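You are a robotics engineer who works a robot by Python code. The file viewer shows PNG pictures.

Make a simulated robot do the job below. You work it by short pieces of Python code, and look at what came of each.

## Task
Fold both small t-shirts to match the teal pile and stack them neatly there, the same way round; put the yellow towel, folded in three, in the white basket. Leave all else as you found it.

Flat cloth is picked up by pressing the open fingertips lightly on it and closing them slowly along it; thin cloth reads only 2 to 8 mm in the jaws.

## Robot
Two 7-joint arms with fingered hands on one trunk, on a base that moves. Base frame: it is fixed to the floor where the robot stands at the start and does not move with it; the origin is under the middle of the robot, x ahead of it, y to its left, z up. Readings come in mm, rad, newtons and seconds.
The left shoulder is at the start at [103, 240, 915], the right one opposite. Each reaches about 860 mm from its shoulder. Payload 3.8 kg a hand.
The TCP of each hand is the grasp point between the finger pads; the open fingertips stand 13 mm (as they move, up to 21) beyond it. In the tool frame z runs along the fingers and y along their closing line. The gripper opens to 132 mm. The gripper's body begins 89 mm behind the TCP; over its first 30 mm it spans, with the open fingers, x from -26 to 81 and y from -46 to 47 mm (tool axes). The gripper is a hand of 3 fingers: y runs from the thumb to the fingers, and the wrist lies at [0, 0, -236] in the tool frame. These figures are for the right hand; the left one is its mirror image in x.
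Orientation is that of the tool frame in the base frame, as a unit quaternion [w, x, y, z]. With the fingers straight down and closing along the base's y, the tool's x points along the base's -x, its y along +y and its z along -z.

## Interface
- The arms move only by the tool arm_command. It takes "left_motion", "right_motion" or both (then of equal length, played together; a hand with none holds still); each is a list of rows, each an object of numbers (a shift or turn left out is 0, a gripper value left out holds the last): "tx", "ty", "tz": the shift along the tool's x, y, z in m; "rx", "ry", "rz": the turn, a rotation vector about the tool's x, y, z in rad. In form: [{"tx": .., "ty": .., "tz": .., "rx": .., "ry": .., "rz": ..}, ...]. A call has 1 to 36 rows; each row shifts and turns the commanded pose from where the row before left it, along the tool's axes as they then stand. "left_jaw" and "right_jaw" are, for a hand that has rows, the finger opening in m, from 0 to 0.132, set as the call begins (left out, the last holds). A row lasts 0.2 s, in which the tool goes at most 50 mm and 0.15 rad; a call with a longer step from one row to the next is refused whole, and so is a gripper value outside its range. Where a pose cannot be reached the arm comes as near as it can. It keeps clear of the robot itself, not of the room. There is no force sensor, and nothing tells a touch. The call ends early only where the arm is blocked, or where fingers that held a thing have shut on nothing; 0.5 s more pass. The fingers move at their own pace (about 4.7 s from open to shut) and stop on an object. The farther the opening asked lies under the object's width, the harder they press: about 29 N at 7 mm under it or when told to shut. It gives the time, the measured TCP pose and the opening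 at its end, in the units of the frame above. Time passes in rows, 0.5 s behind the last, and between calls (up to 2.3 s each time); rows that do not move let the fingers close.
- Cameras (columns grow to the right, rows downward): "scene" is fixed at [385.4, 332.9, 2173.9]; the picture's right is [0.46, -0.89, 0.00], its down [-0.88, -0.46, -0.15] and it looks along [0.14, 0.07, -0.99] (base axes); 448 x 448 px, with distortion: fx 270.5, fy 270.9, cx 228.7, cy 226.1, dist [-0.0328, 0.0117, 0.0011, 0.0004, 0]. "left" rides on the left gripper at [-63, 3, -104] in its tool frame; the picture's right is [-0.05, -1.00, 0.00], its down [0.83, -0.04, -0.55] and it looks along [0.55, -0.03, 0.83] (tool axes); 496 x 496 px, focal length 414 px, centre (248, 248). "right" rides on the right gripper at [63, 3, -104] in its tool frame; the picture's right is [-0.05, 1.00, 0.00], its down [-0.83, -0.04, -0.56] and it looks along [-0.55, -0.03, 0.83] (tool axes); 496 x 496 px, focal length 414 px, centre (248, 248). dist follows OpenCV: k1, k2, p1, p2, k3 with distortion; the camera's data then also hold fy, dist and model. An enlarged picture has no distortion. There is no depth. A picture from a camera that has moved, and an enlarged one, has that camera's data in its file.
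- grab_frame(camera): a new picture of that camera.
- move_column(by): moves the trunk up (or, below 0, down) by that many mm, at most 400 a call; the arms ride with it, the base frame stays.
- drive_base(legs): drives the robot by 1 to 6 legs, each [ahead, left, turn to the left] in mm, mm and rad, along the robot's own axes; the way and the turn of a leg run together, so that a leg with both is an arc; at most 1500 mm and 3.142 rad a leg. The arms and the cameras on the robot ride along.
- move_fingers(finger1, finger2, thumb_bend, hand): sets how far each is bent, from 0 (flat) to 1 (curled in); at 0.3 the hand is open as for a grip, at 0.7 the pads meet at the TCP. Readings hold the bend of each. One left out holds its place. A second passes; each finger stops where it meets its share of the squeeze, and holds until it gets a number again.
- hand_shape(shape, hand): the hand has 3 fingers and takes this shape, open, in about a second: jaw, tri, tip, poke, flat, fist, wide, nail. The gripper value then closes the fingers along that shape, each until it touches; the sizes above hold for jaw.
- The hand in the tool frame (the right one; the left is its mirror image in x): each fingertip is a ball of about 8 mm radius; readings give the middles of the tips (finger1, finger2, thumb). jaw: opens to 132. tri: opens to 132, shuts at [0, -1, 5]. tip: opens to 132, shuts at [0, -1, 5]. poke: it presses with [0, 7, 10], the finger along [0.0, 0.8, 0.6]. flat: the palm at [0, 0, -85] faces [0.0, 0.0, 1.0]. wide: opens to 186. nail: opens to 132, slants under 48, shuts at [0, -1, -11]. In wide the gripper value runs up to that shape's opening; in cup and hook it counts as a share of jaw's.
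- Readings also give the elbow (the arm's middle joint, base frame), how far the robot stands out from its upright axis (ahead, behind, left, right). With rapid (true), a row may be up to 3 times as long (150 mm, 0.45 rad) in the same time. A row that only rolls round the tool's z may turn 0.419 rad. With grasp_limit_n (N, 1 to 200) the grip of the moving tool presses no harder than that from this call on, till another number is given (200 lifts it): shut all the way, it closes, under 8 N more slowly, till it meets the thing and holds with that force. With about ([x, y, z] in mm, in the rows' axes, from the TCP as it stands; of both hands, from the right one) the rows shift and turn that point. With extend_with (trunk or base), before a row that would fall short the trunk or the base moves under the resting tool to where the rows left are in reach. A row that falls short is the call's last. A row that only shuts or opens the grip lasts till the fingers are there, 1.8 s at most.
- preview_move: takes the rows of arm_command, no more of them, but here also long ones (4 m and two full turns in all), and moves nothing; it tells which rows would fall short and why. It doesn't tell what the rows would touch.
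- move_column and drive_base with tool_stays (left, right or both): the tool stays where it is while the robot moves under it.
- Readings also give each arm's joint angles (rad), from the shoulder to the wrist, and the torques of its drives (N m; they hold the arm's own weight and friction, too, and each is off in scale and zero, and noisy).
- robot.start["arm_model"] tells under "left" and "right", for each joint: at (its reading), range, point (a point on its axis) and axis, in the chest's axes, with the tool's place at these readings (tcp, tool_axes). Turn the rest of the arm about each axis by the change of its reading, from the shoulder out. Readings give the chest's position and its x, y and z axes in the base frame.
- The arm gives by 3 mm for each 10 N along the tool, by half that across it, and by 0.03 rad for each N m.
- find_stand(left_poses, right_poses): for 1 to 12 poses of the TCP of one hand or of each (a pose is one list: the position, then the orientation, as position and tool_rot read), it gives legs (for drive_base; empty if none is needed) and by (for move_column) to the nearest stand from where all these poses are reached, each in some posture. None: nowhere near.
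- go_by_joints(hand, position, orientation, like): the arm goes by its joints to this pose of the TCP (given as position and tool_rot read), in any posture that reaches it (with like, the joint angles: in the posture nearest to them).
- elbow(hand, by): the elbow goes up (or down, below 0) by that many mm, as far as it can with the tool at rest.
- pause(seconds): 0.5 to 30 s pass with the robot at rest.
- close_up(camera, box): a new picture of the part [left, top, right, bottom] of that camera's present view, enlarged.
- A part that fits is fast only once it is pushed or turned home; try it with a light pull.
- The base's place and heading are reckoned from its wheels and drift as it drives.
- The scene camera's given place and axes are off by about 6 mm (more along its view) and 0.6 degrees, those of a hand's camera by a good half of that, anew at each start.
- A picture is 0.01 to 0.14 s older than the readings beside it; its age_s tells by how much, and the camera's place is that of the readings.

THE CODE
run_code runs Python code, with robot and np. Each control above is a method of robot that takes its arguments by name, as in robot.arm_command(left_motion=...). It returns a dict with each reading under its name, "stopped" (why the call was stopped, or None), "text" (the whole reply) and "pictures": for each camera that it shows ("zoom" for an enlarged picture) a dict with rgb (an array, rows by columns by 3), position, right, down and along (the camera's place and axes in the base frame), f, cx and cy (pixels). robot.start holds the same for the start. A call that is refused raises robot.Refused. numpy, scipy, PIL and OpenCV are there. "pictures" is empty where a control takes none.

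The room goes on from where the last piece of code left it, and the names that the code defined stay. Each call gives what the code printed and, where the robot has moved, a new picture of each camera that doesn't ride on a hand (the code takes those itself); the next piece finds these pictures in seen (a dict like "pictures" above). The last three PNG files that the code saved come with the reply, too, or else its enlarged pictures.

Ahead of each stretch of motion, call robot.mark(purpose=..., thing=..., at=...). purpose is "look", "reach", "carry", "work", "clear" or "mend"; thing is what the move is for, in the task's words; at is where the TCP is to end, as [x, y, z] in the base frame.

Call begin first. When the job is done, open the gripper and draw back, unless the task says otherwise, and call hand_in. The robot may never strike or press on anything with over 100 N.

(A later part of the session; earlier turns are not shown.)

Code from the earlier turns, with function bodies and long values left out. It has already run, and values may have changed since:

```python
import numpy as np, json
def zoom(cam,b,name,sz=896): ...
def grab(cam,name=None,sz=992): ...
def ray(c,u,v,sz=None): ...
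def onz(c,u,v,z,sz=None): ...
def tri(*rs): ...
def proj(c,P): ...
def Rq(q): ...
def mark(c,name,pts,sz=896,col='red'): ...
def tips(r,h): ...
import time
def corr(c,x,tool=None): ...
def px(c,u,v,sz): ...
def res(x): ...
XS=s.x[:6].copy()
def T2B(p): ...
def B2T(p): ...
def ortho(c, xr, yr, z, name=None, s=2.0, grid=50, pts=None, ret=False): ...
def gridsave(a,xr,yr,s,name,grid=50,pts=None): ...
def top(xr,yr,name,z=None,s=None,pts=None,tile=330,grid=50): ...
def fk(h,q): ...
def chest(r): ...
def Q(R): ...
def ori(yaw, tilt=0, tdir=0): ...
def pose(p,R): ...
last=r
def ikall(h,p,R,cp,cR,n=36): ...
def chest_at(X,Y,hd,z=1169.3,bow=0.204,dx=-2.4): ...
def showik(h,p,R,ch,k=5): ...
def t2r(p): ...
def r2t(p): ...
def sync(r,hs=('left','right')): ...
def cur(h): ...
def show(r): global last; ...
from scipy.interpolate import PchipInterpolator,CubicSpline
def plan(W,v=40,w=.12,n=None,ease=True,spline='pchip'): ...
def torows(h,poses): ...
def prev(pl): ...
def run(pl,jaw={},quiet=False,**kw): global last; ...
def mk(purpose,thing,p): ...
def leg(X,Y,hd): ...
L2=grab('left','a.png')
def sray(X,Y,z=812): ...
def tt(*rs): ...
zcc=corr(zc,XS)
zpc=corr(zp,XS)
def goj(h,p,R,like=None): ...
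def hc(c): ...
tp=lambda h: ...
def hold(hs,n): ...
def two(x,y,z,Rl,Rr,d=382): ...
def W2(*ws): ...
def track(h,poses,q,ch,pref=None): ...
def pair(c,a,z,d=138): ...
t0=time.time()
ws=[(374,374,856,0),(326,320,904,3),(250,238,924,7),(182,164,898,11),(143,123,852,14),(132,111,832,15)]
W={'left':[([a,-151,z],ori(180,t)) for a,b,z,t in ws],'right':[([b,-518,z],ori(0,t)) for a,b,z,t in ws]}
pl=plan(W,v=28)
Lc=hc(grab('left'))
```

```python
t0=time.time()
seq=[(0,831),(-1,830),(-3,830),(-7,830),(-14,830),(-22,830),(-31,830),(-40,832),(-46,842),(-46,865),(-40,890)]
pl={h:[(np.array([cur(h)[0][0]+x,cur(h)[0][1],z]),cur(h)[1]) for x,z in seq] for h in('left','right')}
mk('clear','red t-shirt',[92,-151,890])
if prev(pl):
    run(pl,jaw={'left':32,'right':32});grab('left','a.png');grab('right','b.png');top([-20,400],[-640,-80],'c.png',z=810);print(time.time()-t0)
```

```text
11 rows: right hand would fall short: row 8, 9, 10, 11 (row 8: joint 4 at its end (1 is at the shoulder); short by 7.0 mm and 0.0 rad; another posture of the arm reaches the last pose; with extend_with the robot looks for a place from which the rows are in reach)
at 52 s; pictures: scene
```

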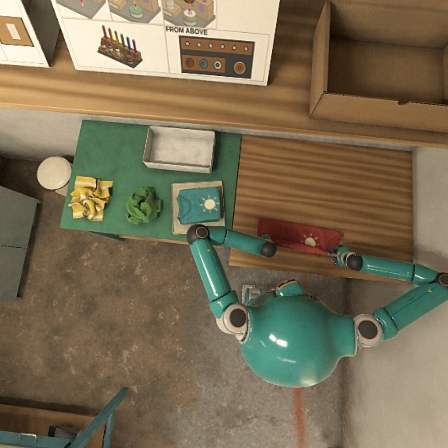

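```python
t0=time.time()
seq=[(0,831,15),(-1,830,15),(-3,830,14),(-7,830,12),(-14,830,10),(-22,830,8),(-31,830,6),(-40,832,4),(-46,842,2),(-46,865,0),(-40,890,0)]
pl={h:[(np.array([cur(h)[0][0]+x,cur(h)[0][1],z]),ori(y,t)) for x,z,t in seq] for h,y in(('left',180),('right',0))}
if prev(pl):
    run(pl,jaw={'left':32,'right':32});grab('left','a.png');grab('right','b.png');top([-20,400],[-640,-80],'c.png',z=810);print(time.time()-t0)
```

```text
11 rows: every row is in reach
t 54.5 stopped None
left [  91.9 -150.9  890.3] err [-0.1  0.1  0.3] y [-1.  0. -0.] z [ 0. -0. -1.] open 32.3 elb [  74.  137. 1209.]
    q [1.676, 0.995, -1.543, 2.257, -1.66, 1.295, 1.611] tau [12.58, 1.88, 7.17, 0.61, 0.02, 0.02, 0.02] tips [[-11.9, 24.2, 5.0], [12.0, 23.2, 4.5], [0.8, -24.7, 4.1]]
right [  72.1 -518.2  888.9] err [ 1.1 -0.2 -1.1] y [ 1.  0. -0.] z [-0.  0. -1.] open 33.6 elb [ -24. -772. 1252.]
    q [1.719, 1.473, -1.768, 2.423, 1.459, -1.141, 1.311] tau [9.4, 2.86, 4.94, 0.39, -0.14, 0.08, 0.09] tips [[11.7, 24.0, 5.1], [-12.0, 24.4, 5.4], [0.4, -24.7, 3.8]]
base [-240. -276.] 0.7 chest z 1169.3
53.54787850379944
at 55 s; pictures: scene, a.png, b.png, c.png
```

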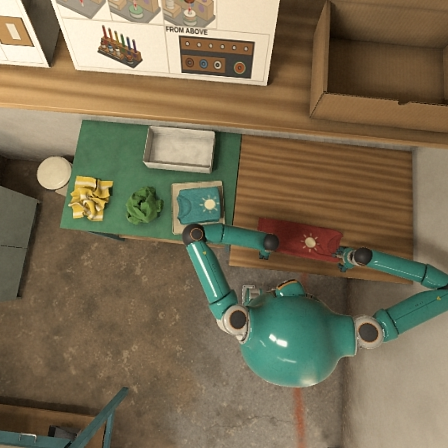

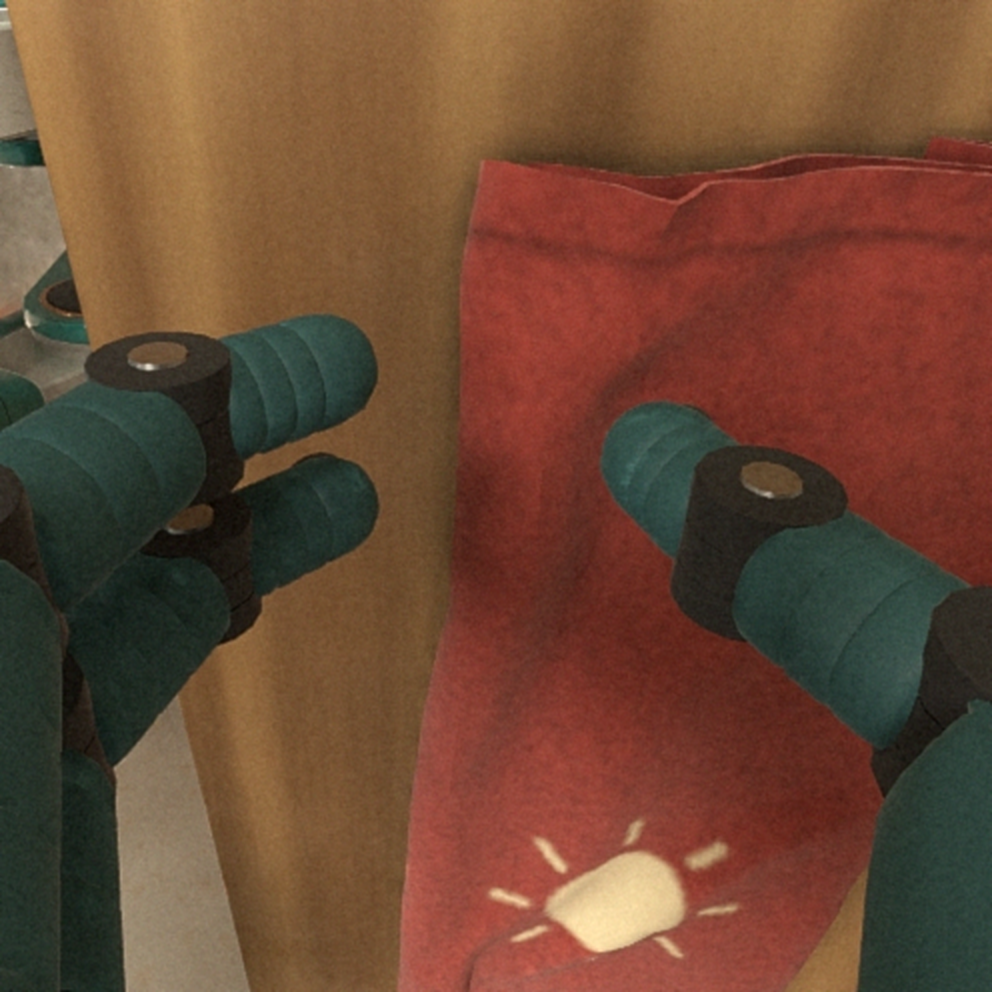

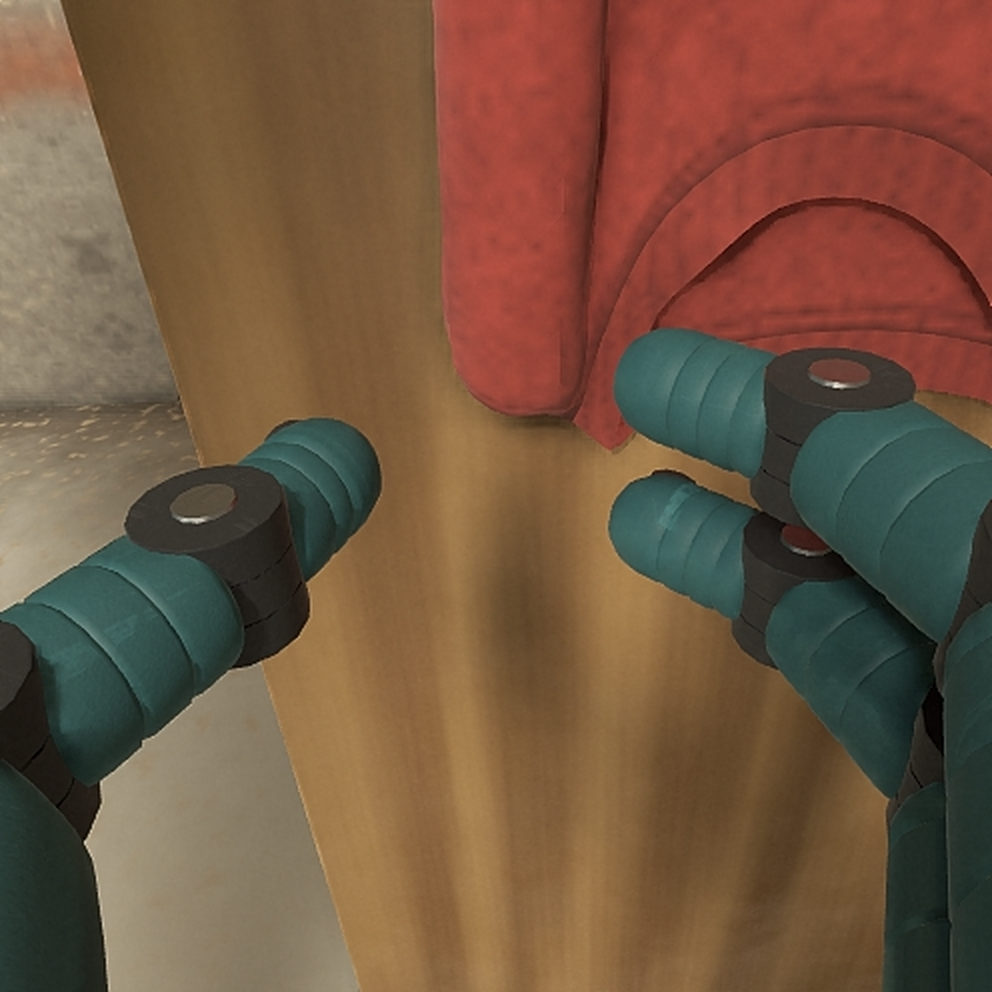

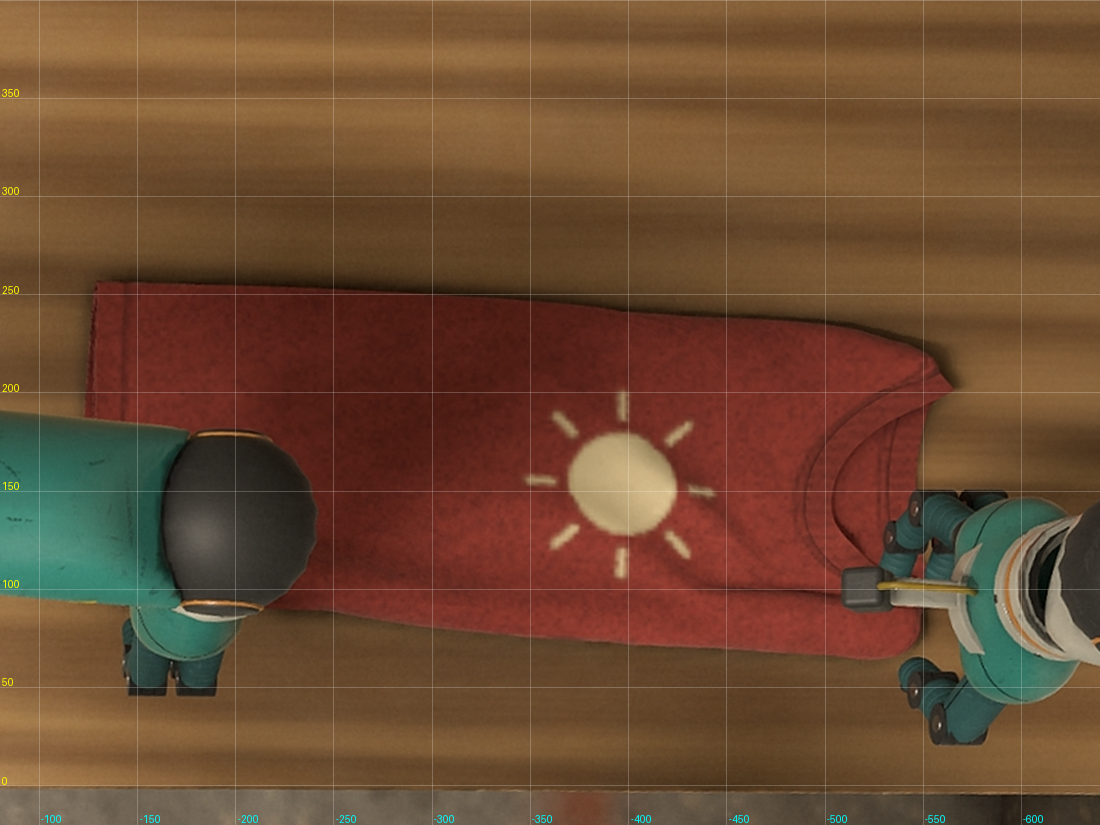

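```python
def pairpose(c,a,z,yl,yr,tl=8,tr=8,d=130):
    pr,pl_=pair(c,a,z,d)
    return (pl_,ori(yl+a,tl,a)),(pr,ori(yr+a,tr,a+180))
for yl,yr,tl_,tr_ in((270,90,0,0),(270,90,5,5),(260,90,5,5),(255,90,8,8),(100,100,10,10)):
    print(yl,yr,tl_,tr_)
    a0=-3.8
    w=[pairpose((162,-333),a0,880,yl,yr,tl_,tr_),pairpose((162,-333),a0,820,yl,yr,tl_,tr_),pairpose((165,-333),a0,960,yl,yr,tl_,tr_),pairpose((180,-310),-30,1060,yl,yr,tl_,tr_),pairpose((200,-276),-90,1110,yl,yr,tl_,tr_),pairpose((200,-276),-135,1110,yl,yr,tl_,tr_)]
    prev(plan(W2(*w),v=49,w=.145))
```

```text
270 90 0 0
41 rows: every row is in reach
270 90 5 5
41 rows: every row is in reach
260 90 5 5
41 rows: every row is in reach
255 90 8 8
41 rows: every row is in reach
100 100 10 10
43 rows: every row is in reach
at 55 s; pictures: scene
```

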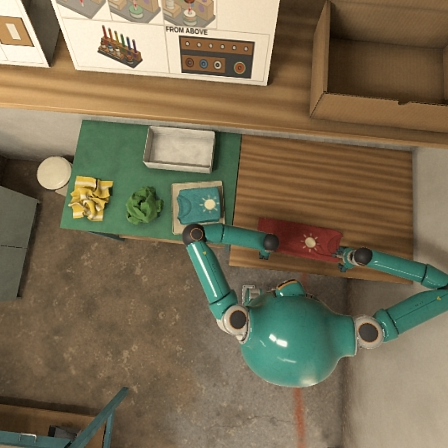

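```python
for d in(20,60,90,110):
    w=[pairpose((162,-333),a0,880,270,90,0,0,d),pairpose((162,-333),a0,820,270,90,0,0,d)]
    print(d,end=' ');prev(plan(W2(*w),v=49,w=.145))
for yl in(270,285,300,320):
    w=[pairpose((162,-333),a0,880,yl,90,0,0),pairpose((162,-333),a0,820,yl,90,0,0)]
    print(yl,end=' ');prev(plan({'left':W2(*w)['left']},v=49,w=.145))
zq=corr(zoom('scene',[325,228,385,288],'a.png'),XS)
pr_,Rr_=np.array(last['right_position']),Rq(last['right_tool_rot'])
P=[T2B(r2t(pr_+Rr_.apply(v))) for v in([63,3,-104],[81,0,-104],[81,0,-130],[0,0,-89],[0,0,-138],[0,0,-236],[-50,0,-130],[-50,0,-180])]
mark(zq,'a.png',P,col='yellow')
```

```text
20 14 rows: left hand would fall short: row 8 (row 8: the arm would meet the other arm; short by 8.0 mm and 0.07 rad; another posture of the arm reaches the last pose; with extend_with the robot looks for a place from which the rows are in reach) | right hand would fall short: row 8 (row 8: the arm would meet the other arm; short by 9.0 mm and 0.07 rad; another posture of the arm reaches the last pose; with extend_with the robot looks for a place from which the rows are in reach)
60 14 rows: left hand would fall short: row 9 (row 9: the arm would meet the other arm; short by 6.0 mm and 0.07 rad; another posture of the arm reaches the last pose; with extend_with the robot looks for a place from which the rows are in reach) | right hand would fall short: row 9 (row 9: the arm would meet the other arm; short by 7.0 mm and 0.07 rad; another posture of the arm reaches the last pose; with extend_with the robot looks for a place from which the rows are in reach)
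90 14 rows: every row is in reach
110 14 rows: every row is in reach
270 14 rows: every row is in reach
285 16 rows: every row is in reach
300 18 rows: every row is in reach
320 20 rows: every row is in reach
at 55 s; pictures: scene, a.png
```

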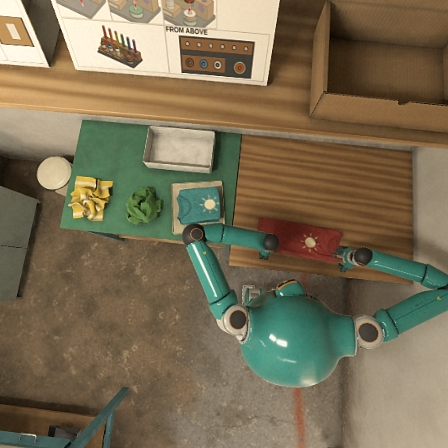

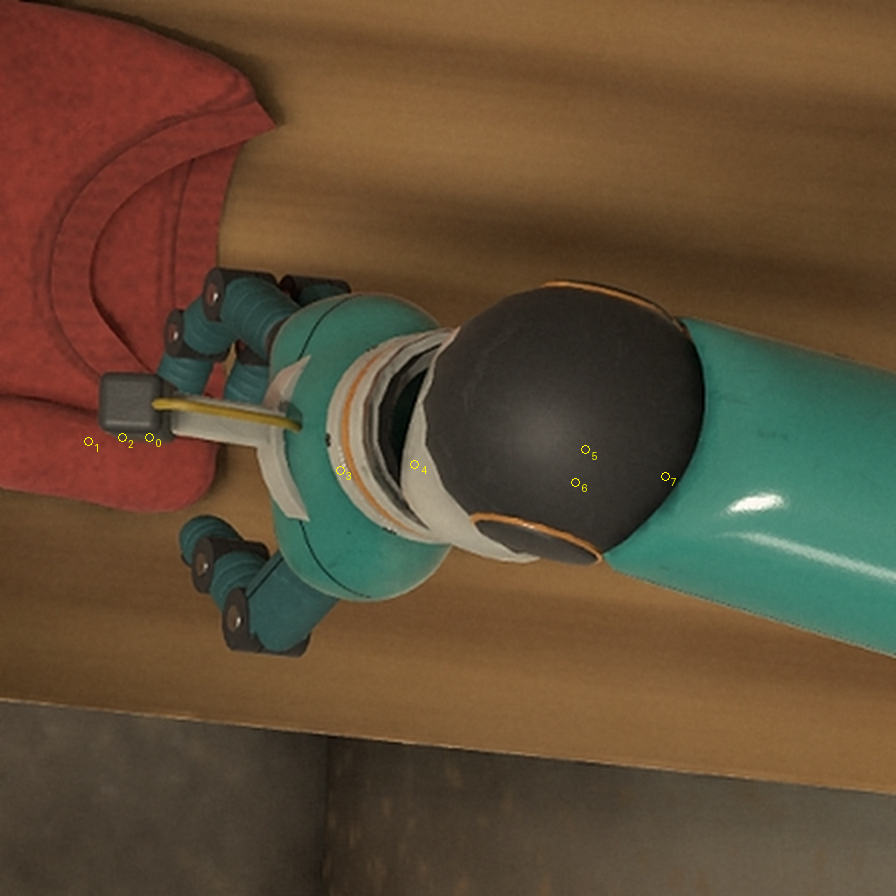

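```python
t0=time.time()
Lc=hc(grab('left'));Rc=hc(grab('right'))
print('collar arc',B2T(onz(Rc,850,125,812,992)).round(),'sun',B2T(onz(Lc,617,903,815,992)).round(),'near edge',B2T(onz(Rc,440,200,810,992)).round(),B2T(onz(Lc,430,690,810,992)).round(),B2T(onz(Lc,484,160,810,992)).round())
w=[pairpose((157,-330),a0,865,270,90,6,6,130)]
pl=plan(W2(*w),v=40,w=.14);mk('reach','red t-shirt',[92,-326,820])
if prev(pl):
    run(pl,jaw={'left':50,'right':50});Lc=hc(grab('left','a.png'));Rc=hc(grab('right','b.png'));zoom('scene',[255,205,330,280],'c.png');print(time.time()-t0)
```

```text
collar arc [ 144. -488.  812.] sun [ 151. -394.  815.] near edge [  60. -499.  810.] [  78. -285.  810.] [  88. -126.  810.]
13 rows: every row is in reach
t 58.6 stopped None
left [  93.  -325.4  864.7] err [ 0.8  0.3 -0.3] y [-0.06 -1.   -0.  ] z [ 0.11 -0.01 -0.99] open 49.7 elb [  10. -207. 1369.]
    q [2.604, 0.049, -2.332, 1.906, -0.78, 0.332, 3.007] tau [10.92, 5.61, 1.93, -2.64, -0.01, 0.01, -0.01] tips [[-11.7, 32.8, 5.1], [12.4, 33.0, 5.4], [1.0, -34.4, 4.6]]
right [ 223.3 -334.7  863.8] err [ 1.5 -0.3 -1.2] y [ 0.07  1.   -0.  ] z [-0.11  0.01 -0.99] open 50.1 elb [ 119. -588. 1195.]
    q [1.733, 0.721, -1.618, 1.569, 1.754, -1.269, -0.34] tau [15.6, 5.29, 6.38, 0.1, 0.04, 0.11, 0.08] tips [[12.5, 32.7, 5.2], [-11.6, 33.8, 5.3], [0.6, -34.1, 4.3]]
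base [-240. -276.] 0.7 chest z 1168.3
8.680330038070679
at 59 s; pictures: scene, a.png, b.png, c.png
```

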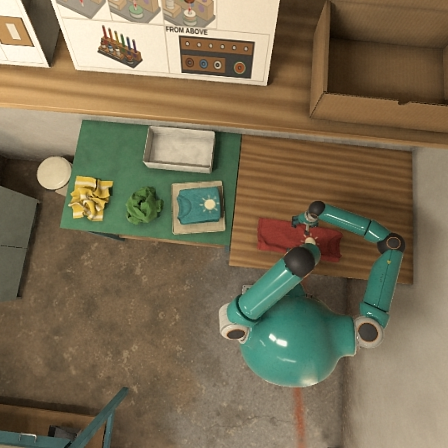

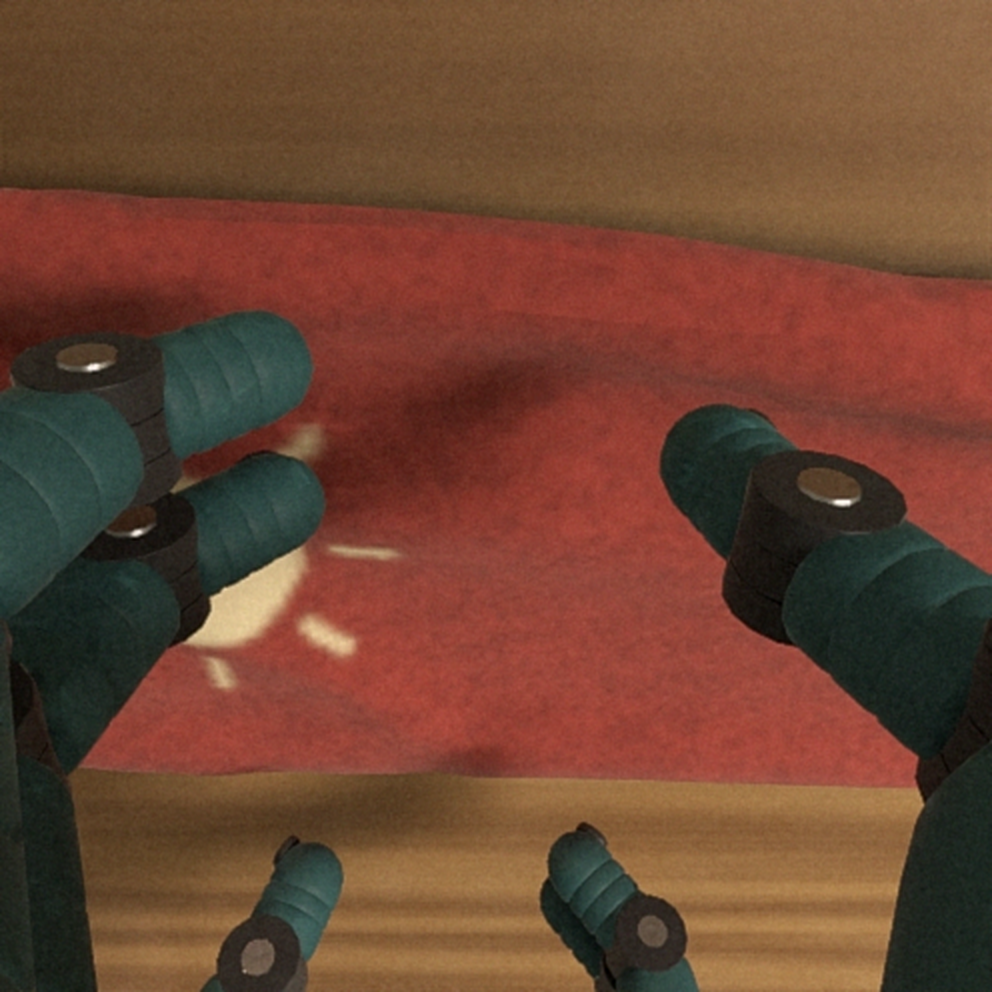

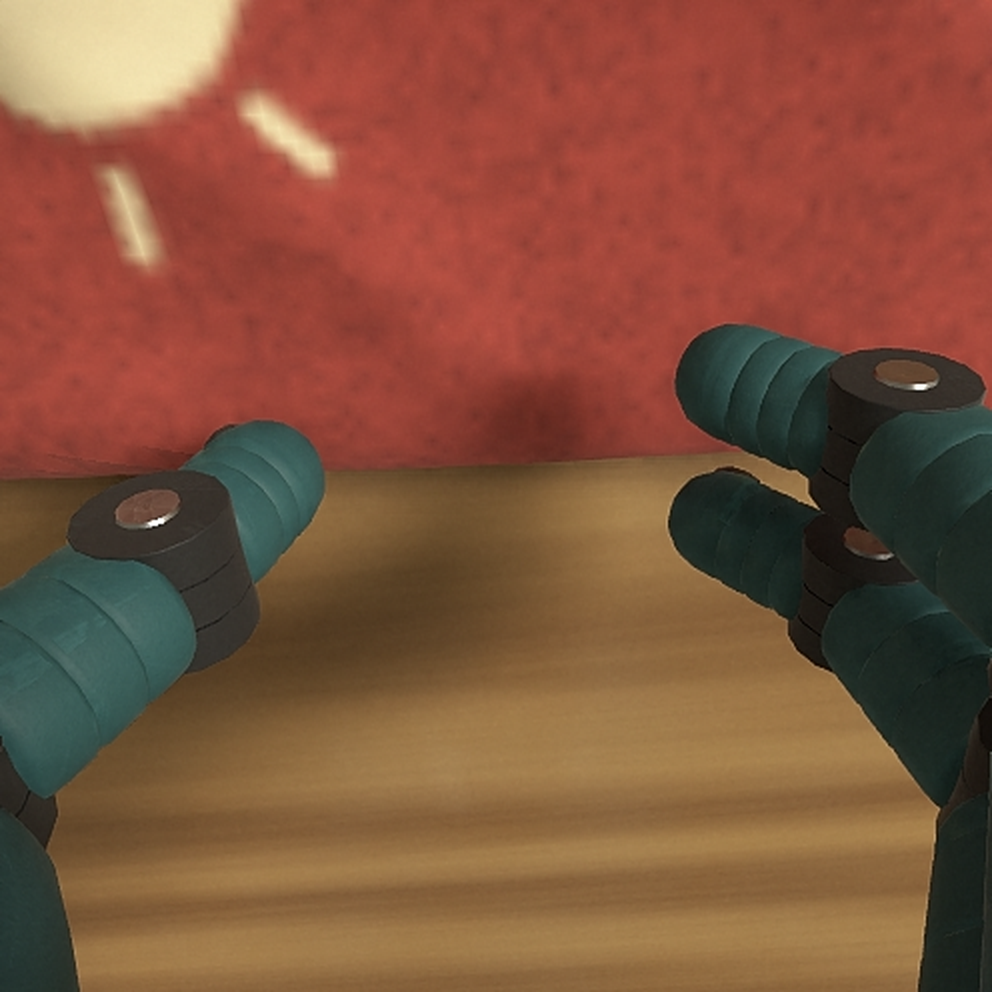

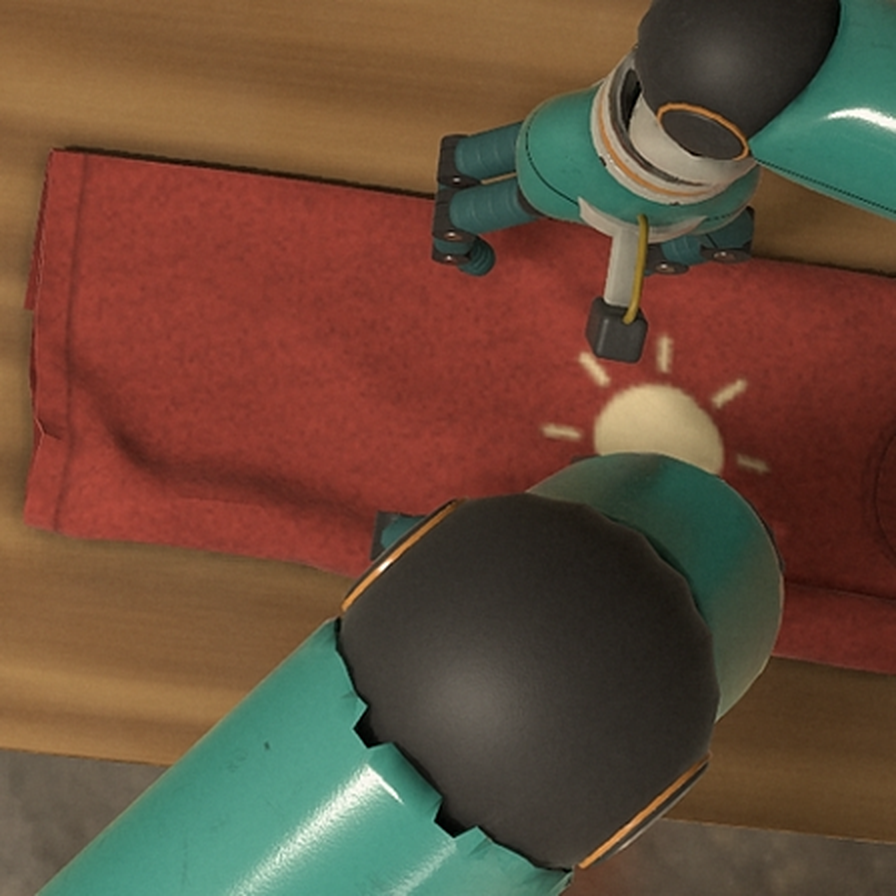

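```python
print(tt(ray(Lc,352,650,992),ray(Rc,332,172,992)),tt(ray(Lc,228,688,992),ray(Rc,152,270,992)))
for z in(808,814):
    print(z,'near',[B2T(onz(Lc,u,v,z,992))[:2].round().tolist() for u,v in[(200,198),(500,219),(800,258)]],'far',[B2T(onz(Lc,u,v,z,992))[:2].round().tolist() for u,v in[(500,776)]],[B2T(onz(Rc,u,v,z,992))[:2].round().tolist() for u,v in[(340,470),(660,456)]],'ray tip',B2T(onz(Lc,400,554,z,992)).round())
```

```text
(array([ 183.8, -360.8,  824.5]), [2.7, 2.7]) (array([ 195.9, -395. ,  826.5]), [2.3, 2.3])
808 near [[75.0, -381.0], [79.0, -325.0], [88.0, -267.0]] far [[269.0, -327.0]] [[247.0, -373.0], [251.0, -302.0]] ray tip [ 166. -351.  808.]
814 near [[73.0, -378.0], [77.0, -325.0], [85.0, -269.0]] far [[260.0, -327.0]] [[244.0, -371.0], [248.0, -303.0]] ray tip [ 161. -350.  814.]
at 59 s; pictures: none, as the robot has not moved
```

```python
t0=time.time()
w=[pairpose((160.5,-333),a0,828,270,90,6,6,128),pairpose((160.5,-333),a0,816,270,90,6,6,128)]
W=W2(*w);W['right'][1][0][2]+=1
pl=plan(W,n=5)
if prev(pl):
    r=run(pl)
    e=[r2t(r[h+'_position'])[2]-cur(h)[0][2] for h in('left','right')]
    if min(e)>1.5 and not r['stopped']:
        mk('work','red t-shirt',cur('left')[0])
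        run(hold(['left','right'],2),jaw={'left':0,'right':0})
    grab('left','a.png');grab('right','b.png');zoom('scene',[255,205,345,295],'c.png');print(time.time()-t0)
```

```text
5 rows: every row is in reach
t 60.1 stopped None
left [  96.4 -329.4  819.4] err [-0.2 -0.6  3.4] y [-0.06 -1.    0.  ] z [ 0.1  -0.01 -0.99] open 50.1 elb [   9. -239. 1332.]
    q [2.538, -0.096, -2.423, 1.82, -0.614, 0.229, 2.88] tau [8.36, 4.49, 1.21, -1.35, 0.01, -0.12, -0.09] tips [[-12.6, 32.4, 5.2], [12.9, 32.4, 5.1], [-0.5, -34.7, 4.4]]
right [ 224.6 -336.6  819.7] err [0.2 0.7 2.7] y [0.07 1.   0.  ] z [-0.1   0.01 -0.99] open 50.4 elb [ 119. -581. 1172.]
    q [1.665, 0.674, -1.667, 1.503, 1.712, -1.192, -0.368] tau [11.37, 4.23, 3.36, 0.42, -0.21, 0.33, 0.08] tips [[12.4, 32.9, 4.7], [-11.7, 32.4, 3.7], [0.6, -34.1, 4.3]]
base [-240. -276.] 0.7 chest z 1169.8
t 63.8 stopped None
left [  97.4 -330.1  819. ] err [ 0.8 -1.4  3. ] y [-0.07 -1.    0.  ] z [ 0.11 -0.01 -0.99] open 5.5 elb [   9. -240. 1332.]
    q [2.543, -0.099, -2.423, 1.82, -0.614, 0.227, 2.882] tau [8.6, 3.81, 0.25, -0.22, 0.04, 0.11, 0.01] tips [[-12.1, 2.9, 4.5], [12.1, 1.1, 4.8], [-0.4, -15.7, 1.9]]
right [ 225.2 -335.6  820.1] err [0.8 1.6 3.1] y [0.07 1.   0.  ] z [-0.1   0.01 -0.99] open 2.5 elb [ 119. -581. 1172.]
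    q [1.669, 0.674, -1.665, 1.506, 1.712, -1.194, -0.365] tau [11.73, 4.81, 3.02, 0.04, -0.37, -0.14, -0.05] tips [[11.6, 7.2, 5.7], [-12.2, 8.2, 4.6], [0.1, -11.7, 4.1]]
base [-240. -276.] 0.7 chest z 1169.4
258.4172875881195
at 65 s; pictures: scene, a.png, b.png, c.png
```

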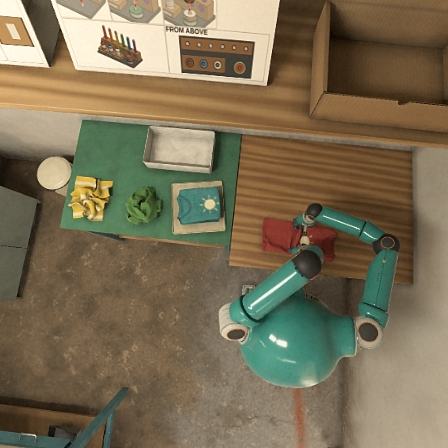

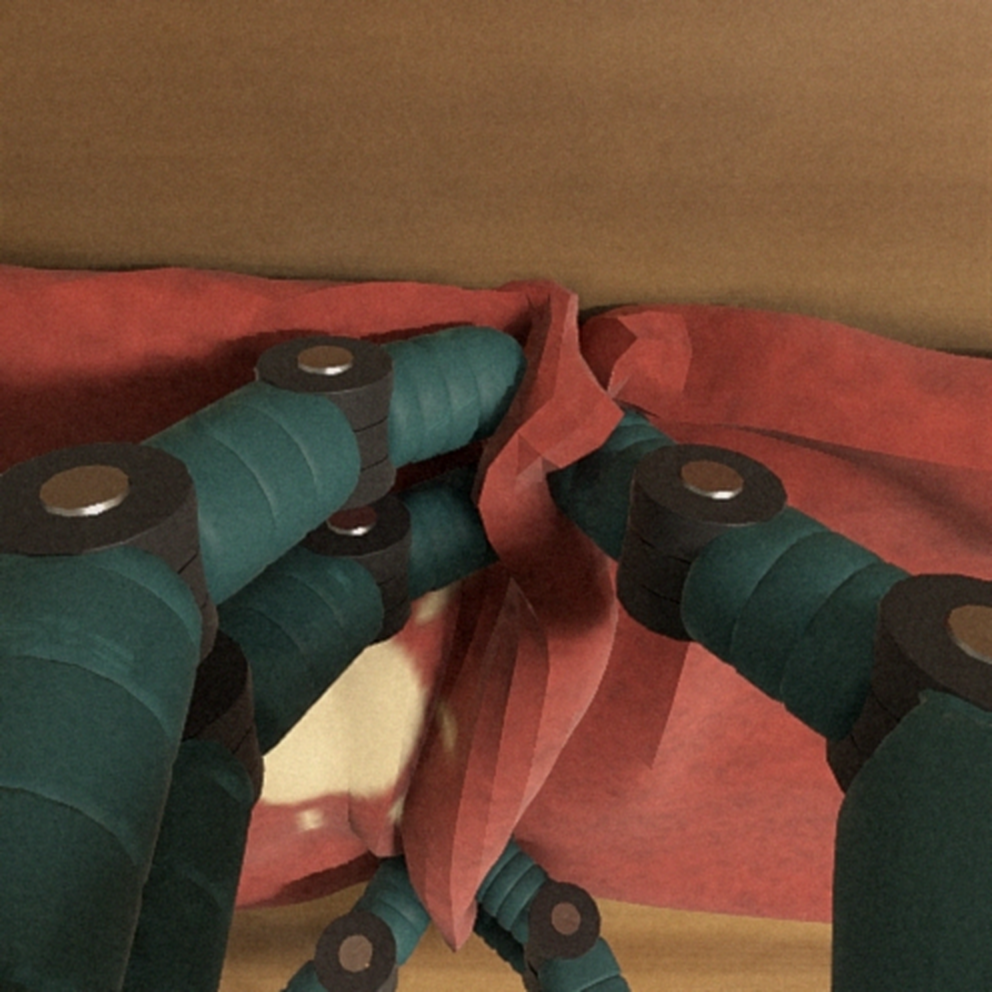

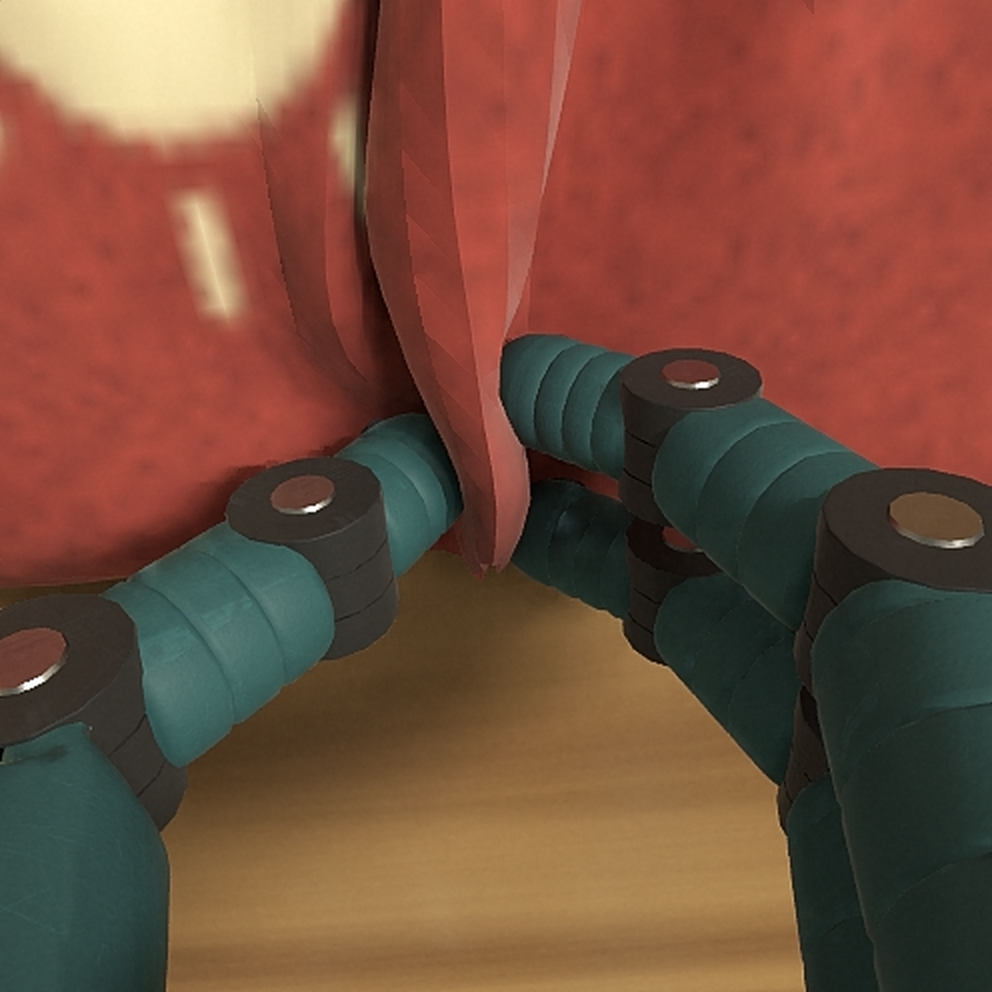

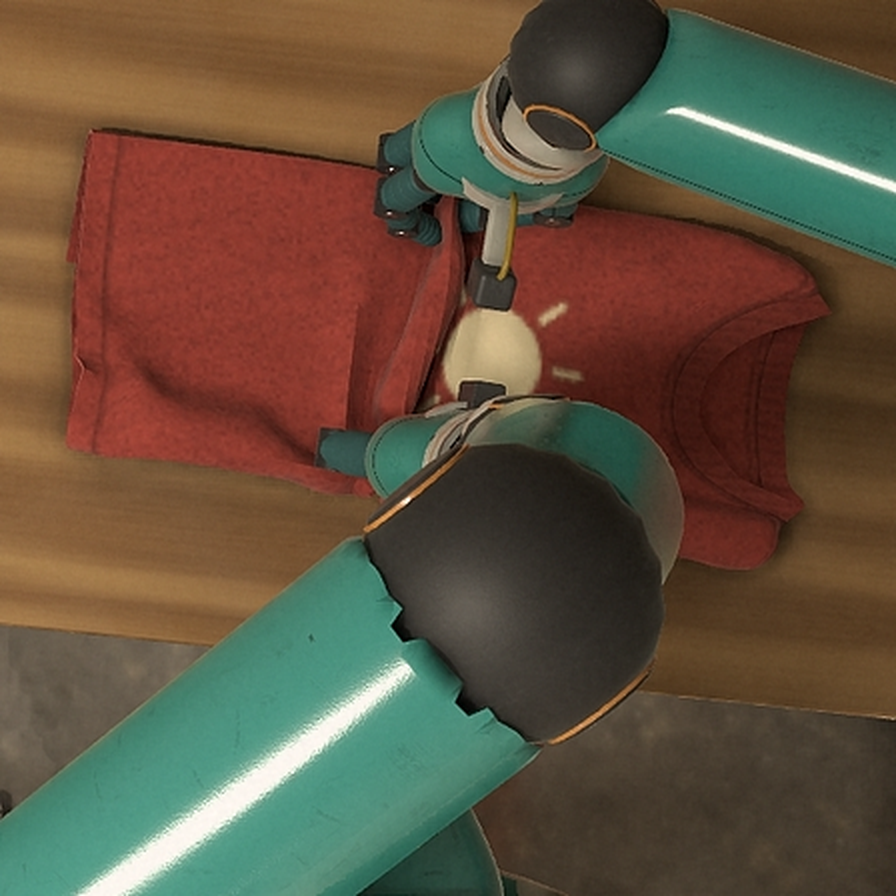

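```python
t0=time.time()
L2c=hc(L2)
for n,a,b in(('collar tip',(207,592),(8,45)),('near-right',(716,606),(886,66)),('lower',(703,641),(812,107)),('tray NL',(162,786),(66,334)),('tray NR',(774,746),(897,253))): print(n,tt(ray(zpc,*a,896),ray(L2c,*b,992)))
print('green FR',tt(ray(zcc,416,364,896),ray(L2c,905,443,992)),'wood',tt(ray(zcc,406,599,896),ray(L2c,840,641,992)))
for n,uv in dict(tipF=(197,358),tipN=(205,597),cF=(237,264),cN=(283,663),fF=(688,222),fN=(718,606),sun=(598,437),foldmid=(717,420)).items(): print(n,B2T(onz(zpc,*uv,838,896)).round())
w=[pairpose((161,-333),a0,900,270,90,6,6,129),pairpose((165,-328),a0-6,1035,270,90,6,6,129)]
pl=plan(W2(*w),v=30);mk('carry','red t-shirt',[363,121,870])
if prev(pl):
    run(pl);grab('left','a.png');grab('right','b.png');zoom('scene',[255,195,345,285],'c.png');print(time.time()-t0)
```

```text
collar tip (array([207.5, 282.3, 860.4]), [2.8, 2.8])
near-right (array([220.7,  72.7, 834.6]), [4.9, 4.9])
lower (array([208.2,  79.4, 811.6]), [6.5, 6.5])
tray NL (array([127.3, 296.8, 835.7]), [3.4, 3.4])
tray NR (array([167.4,  43.3, 813.4]), [4.4, 4.4])
green FR (array([ 95.1,  11. , 803.2]), [4.7, 4.7]) wood (array([ -3.3,   6.2, 805.2]), [4.9, 4.9])
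tipF [310. 302. 838.]
tipN [207. 286. 838.]
cF [353. 291. 838.]
cN [182. 249. 838.]
fF [391. 100. 838.]
fN [225.  69. 838.]
sun [292. 128. 838.]
foldmid [305.  78. 838.]
10 rows: every row is in reach
t 68.0 stopped None
left [ 101.8 -317.6 1036. ] err [ 0.4 -0.5  1. ] y [-0.17 -0.99  0.  ] z [ 0.1  -0.02 -0.99] open 5.3 elb [ -38. -117. 1464.]
    q [2.833, 0.405, -2.213, 1.922, -0.51, 0.716, 2.583] tau [9.56, 4.12, 2.35, -5.15, 0.02, -0.02, -0.01] tips [[-12.0, 2.6, 3.8], [12.1, 1.1, 4.8], [-0.4, -15.7, 1.9]]
right [ 229.3 -339.4 1034.3] err [ 0.7 -0.4 -0.7] y [0.16 0.99 0.  ] z [-0.1   0.02 -0.99] open 2.2 elb [  98. -600. 1282.]
    q [1.969, 0.836, -1.485, 1.555, 1.979, -1.524, -0.29] tau [16.04, 4.43, 6.8, -1.41, 0.0, -0.03, 0.05] tips [[12.0, 7.1, 5.6], [-11.7, 7.1, 5.2], [0.1, -11.7, 4.1]]
base [-240. -276.] 0.7 chest z 1169.4
139.02150917053223
at 70 s; pictures: scene, a.png, b.png, c.png
```

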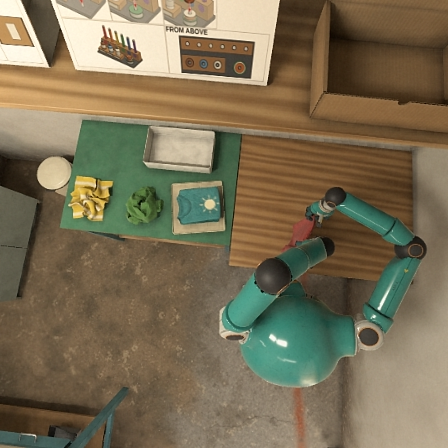

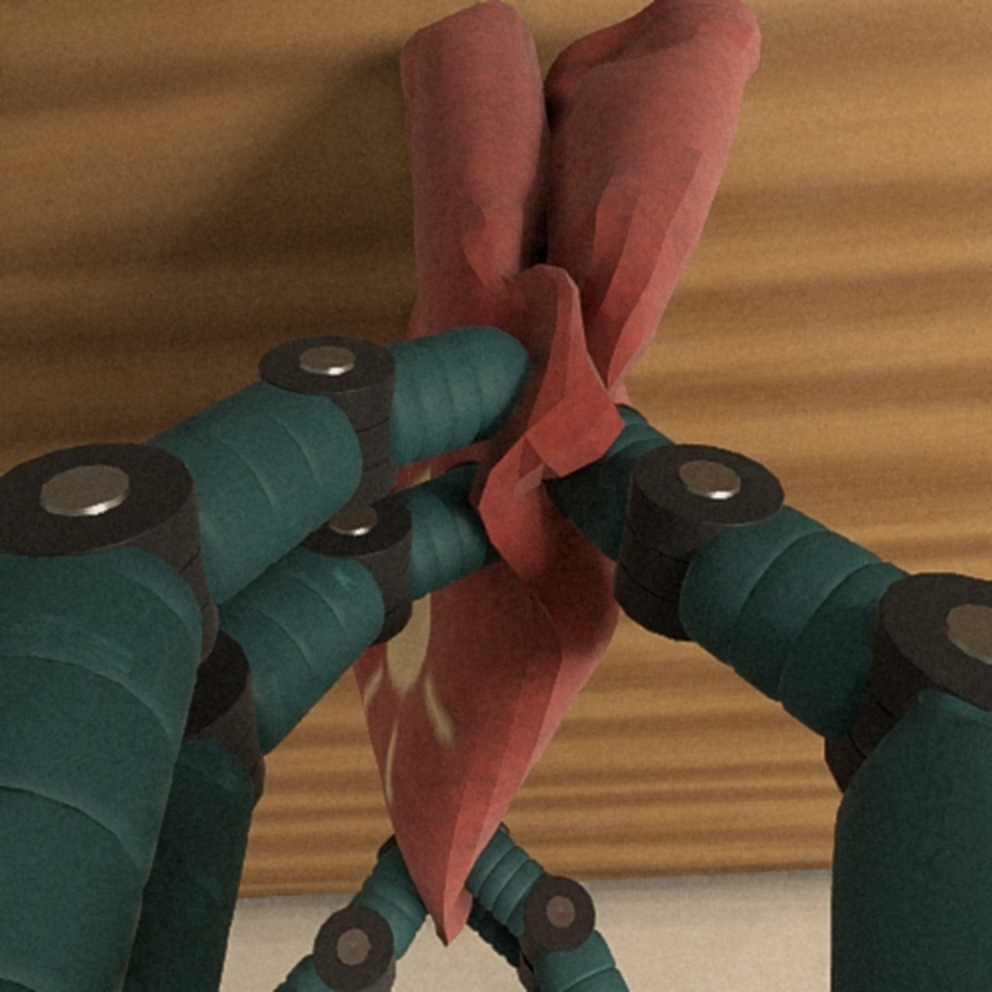

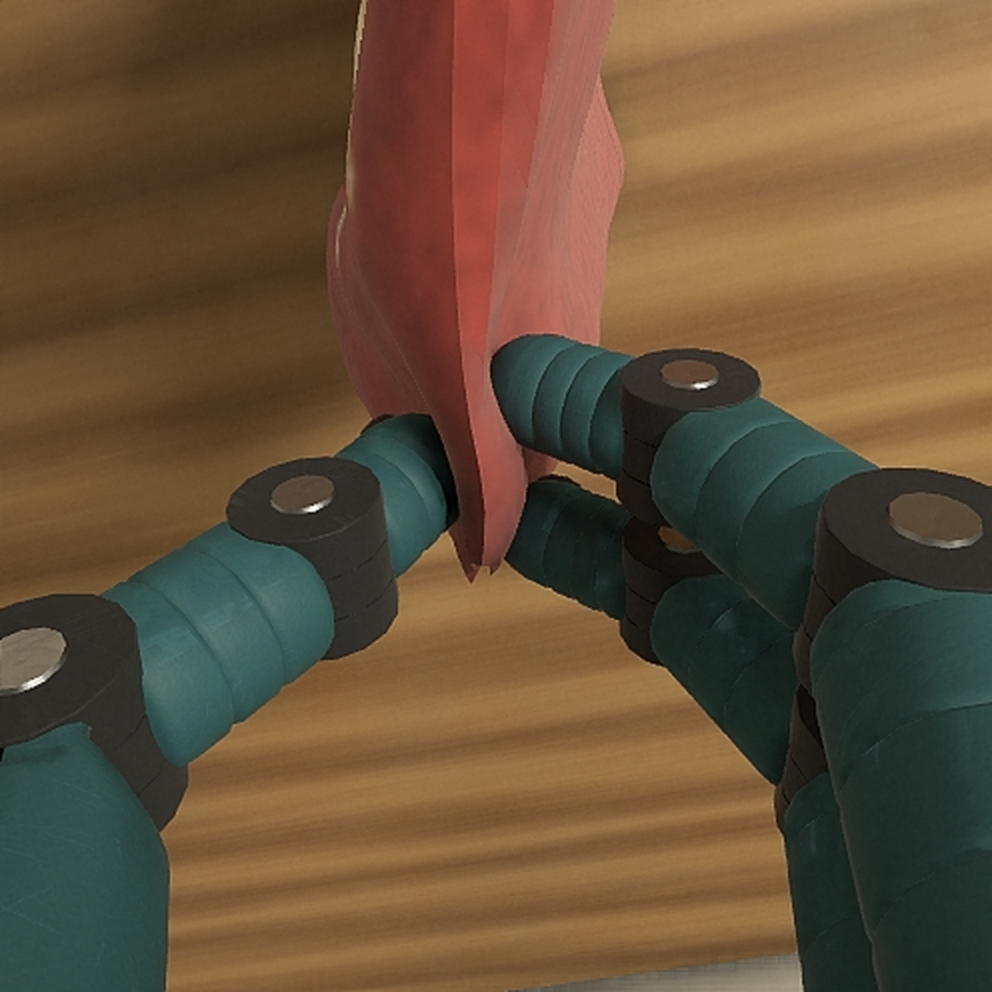

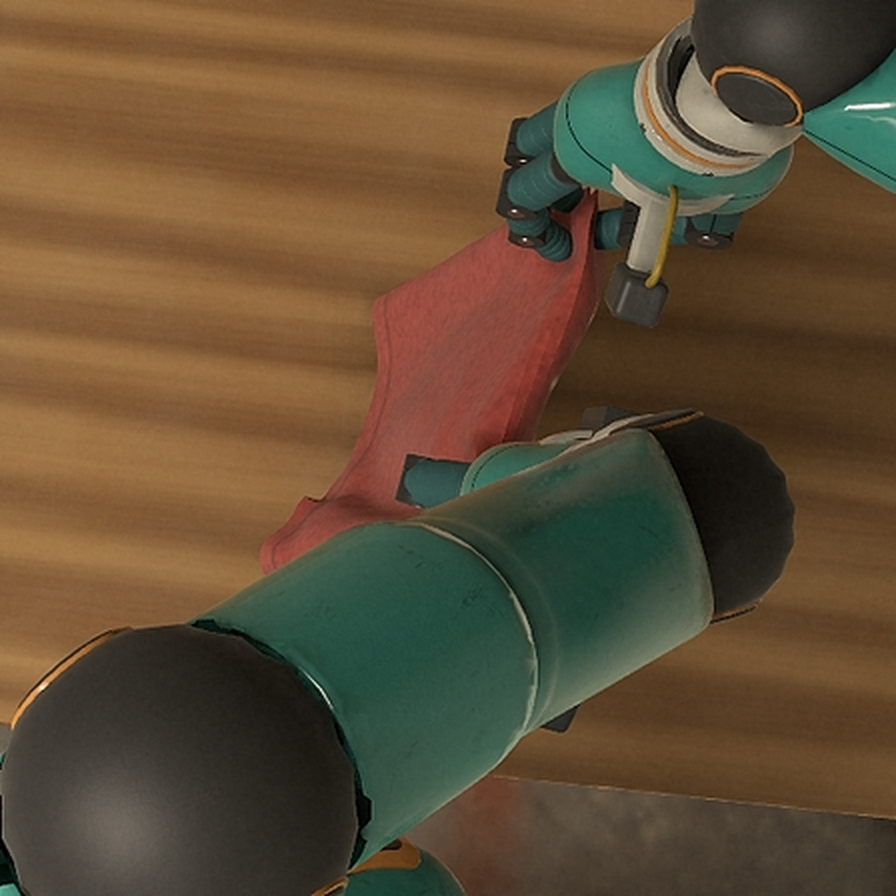

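```python
t0=time.time()
w=[pairpose((175,-305),-35,1070,270,90,6,6,129),pairpose((180,-240),-75,1080,270,90,6,6,129),pairpose((170,-160),-115,1080,270,90,6,6,129),pairpose((150,-80),-150,1080,270,90,6,6,129)]
# keep the hands on their circle: sample densely
def dense(keys,n=6):
    K=np.array(keys,float);s=np.arange(len(K));f=PchipInterpolator(s,K);return f(np.linspace(0,len(K)-1,n*(len(K)-1)+1)[1:])
ks=dense([(165,-328,-9.8,1035),(175,-305,-35,1070),(180,-240,-75,1080),(170,-160,-115,1080),(150,-80,-150,1080)],3)
w=[pairpose((x,y),a,z,270,90,6,6,129) for x,y,a,z in ks]
pl=plan(W2(*w),v=35,w=.135)
if prev(pl):
    run(pl);grab('left','a.png',496);grab('right','b.png',496);print(time.time()-t0)
```

```text
21 rows: every row is in reach
t 74.5 stopped None
left [ 205.3  -47.2 1080.2] err [-0.6  0.6  0.2] y [-0.5   0.86 -0.  ] z [-0.09 -0.05 -0.99] open 4.6 elb [   5.  165. 1337.]
    q [2.185, 1.246, -1.773, 1.733, -1.007, 1.477, -0.232] tau [13.59, 0.52, 7.73, -3.07, 0.01, -0.08, 0.0] tips [[-12.0, 2.6, 3.8], [12.1, 1.1, 4.8], [0.5, -14.1, 2.0]]
right [  94.5 -112.9 1078.6] err [ 0.3 -0.6 -1.4] y [ 0.5  -0.87  0.  ] z [ 0.09  0.05 -0.99] open 1.3 elb [  29. -406. 1405.]
    q [2.548, 0.342, -1.737, 1.573, 2.285, -1.133, 2.573] tau [11.27, 8.7, 4.98, -3.77, -0.15, 0.19, 0.06] tips [[11.8, 6.1, 5.4], [-11.8, 4.4, 3.7], [-0.2, -10.9, 3.0]]
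base [-240. -276.] 0.7 chest z 1169.5
160.77105355262756
at 75 s; pictures: scene, a.png, b.png
```

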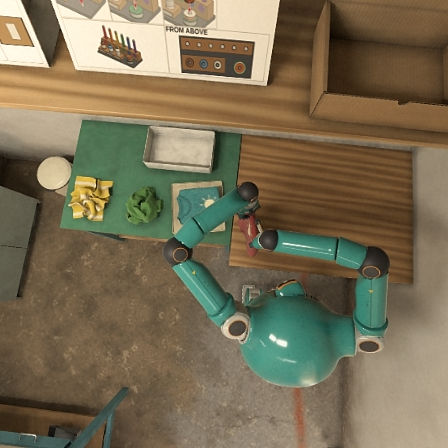

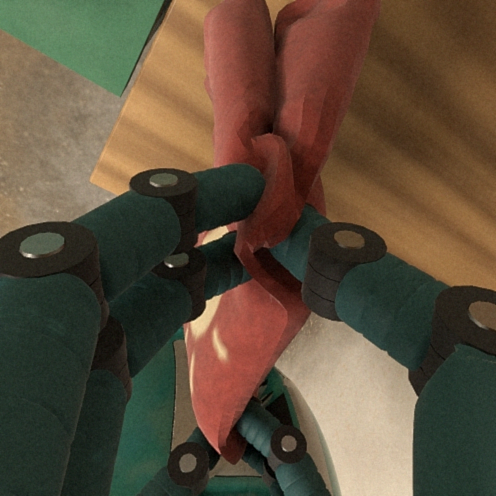

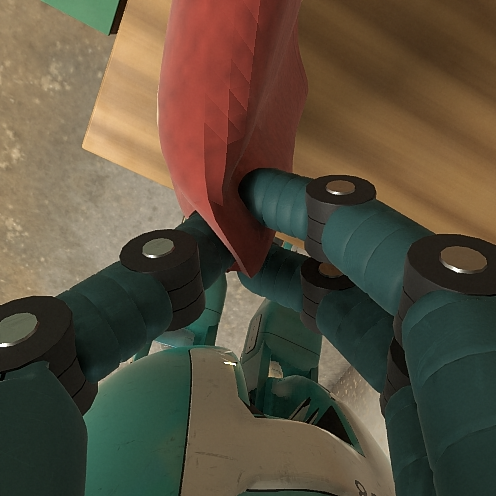

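```python
t0=time.time()
lg=leg(-172,250,-20);print(lg)
r=robot.drive_base(legs=[lg]);sync(r);show(r)
Lc=grab('left','a.png');Rc=grab('right','b.png');zoom('scene',[150,150,250,250],'c.png');print(time.time()-t0)
```

```text
[-21.7, 532.7, -0.361]
t 80.7 stopped stopped in leg 1: the robot was blocked (the scanner: something stands in the base's way); the commanded pose is now the measured one
left [ 215.9   20.4 1080. ] err [0. 0. 0.] y [-0.44  0.9   0.  ] z [-0.1  -0.05 -0.99] open 4.6 elb [  31.  245. 1337.]
    q [2.183, 1.244, -1.772, 1.731, -1.007, 1.478, -0.237] tau [13.01, 0.41, 7.57, -3.33, 0.01, -0.06, -0.09] tips [[-12.0, 2.6, 3.8], [12.1, 1.1, 4.8], [0.5, -14.1, 2.0]]
right [ 101.1  -37.4 1078. ] err [0. 0. 0.] y [ 0.45 -0.89  0.  ] z [ 0.1   0.04 -0.99] open 1.3 elb [  17. -325. 1404.]
    q [2.546, 0.342, -1.737, 1.573, 2.283, -1.131, 2.571] tau [11.79, 8.44, 4.72, -3.2, -0.02, 0.16, 0.12] tips [[11.8, 6.1, 5.4], [-11.8, 4.4, 3.7], [-0.2, -10.9, 3.0]]
base [-242. -175.] -3.0 chest z 1169.4
149.27542090415955
at 81 s; pictures: scene, a.png, b.png, c.png
```

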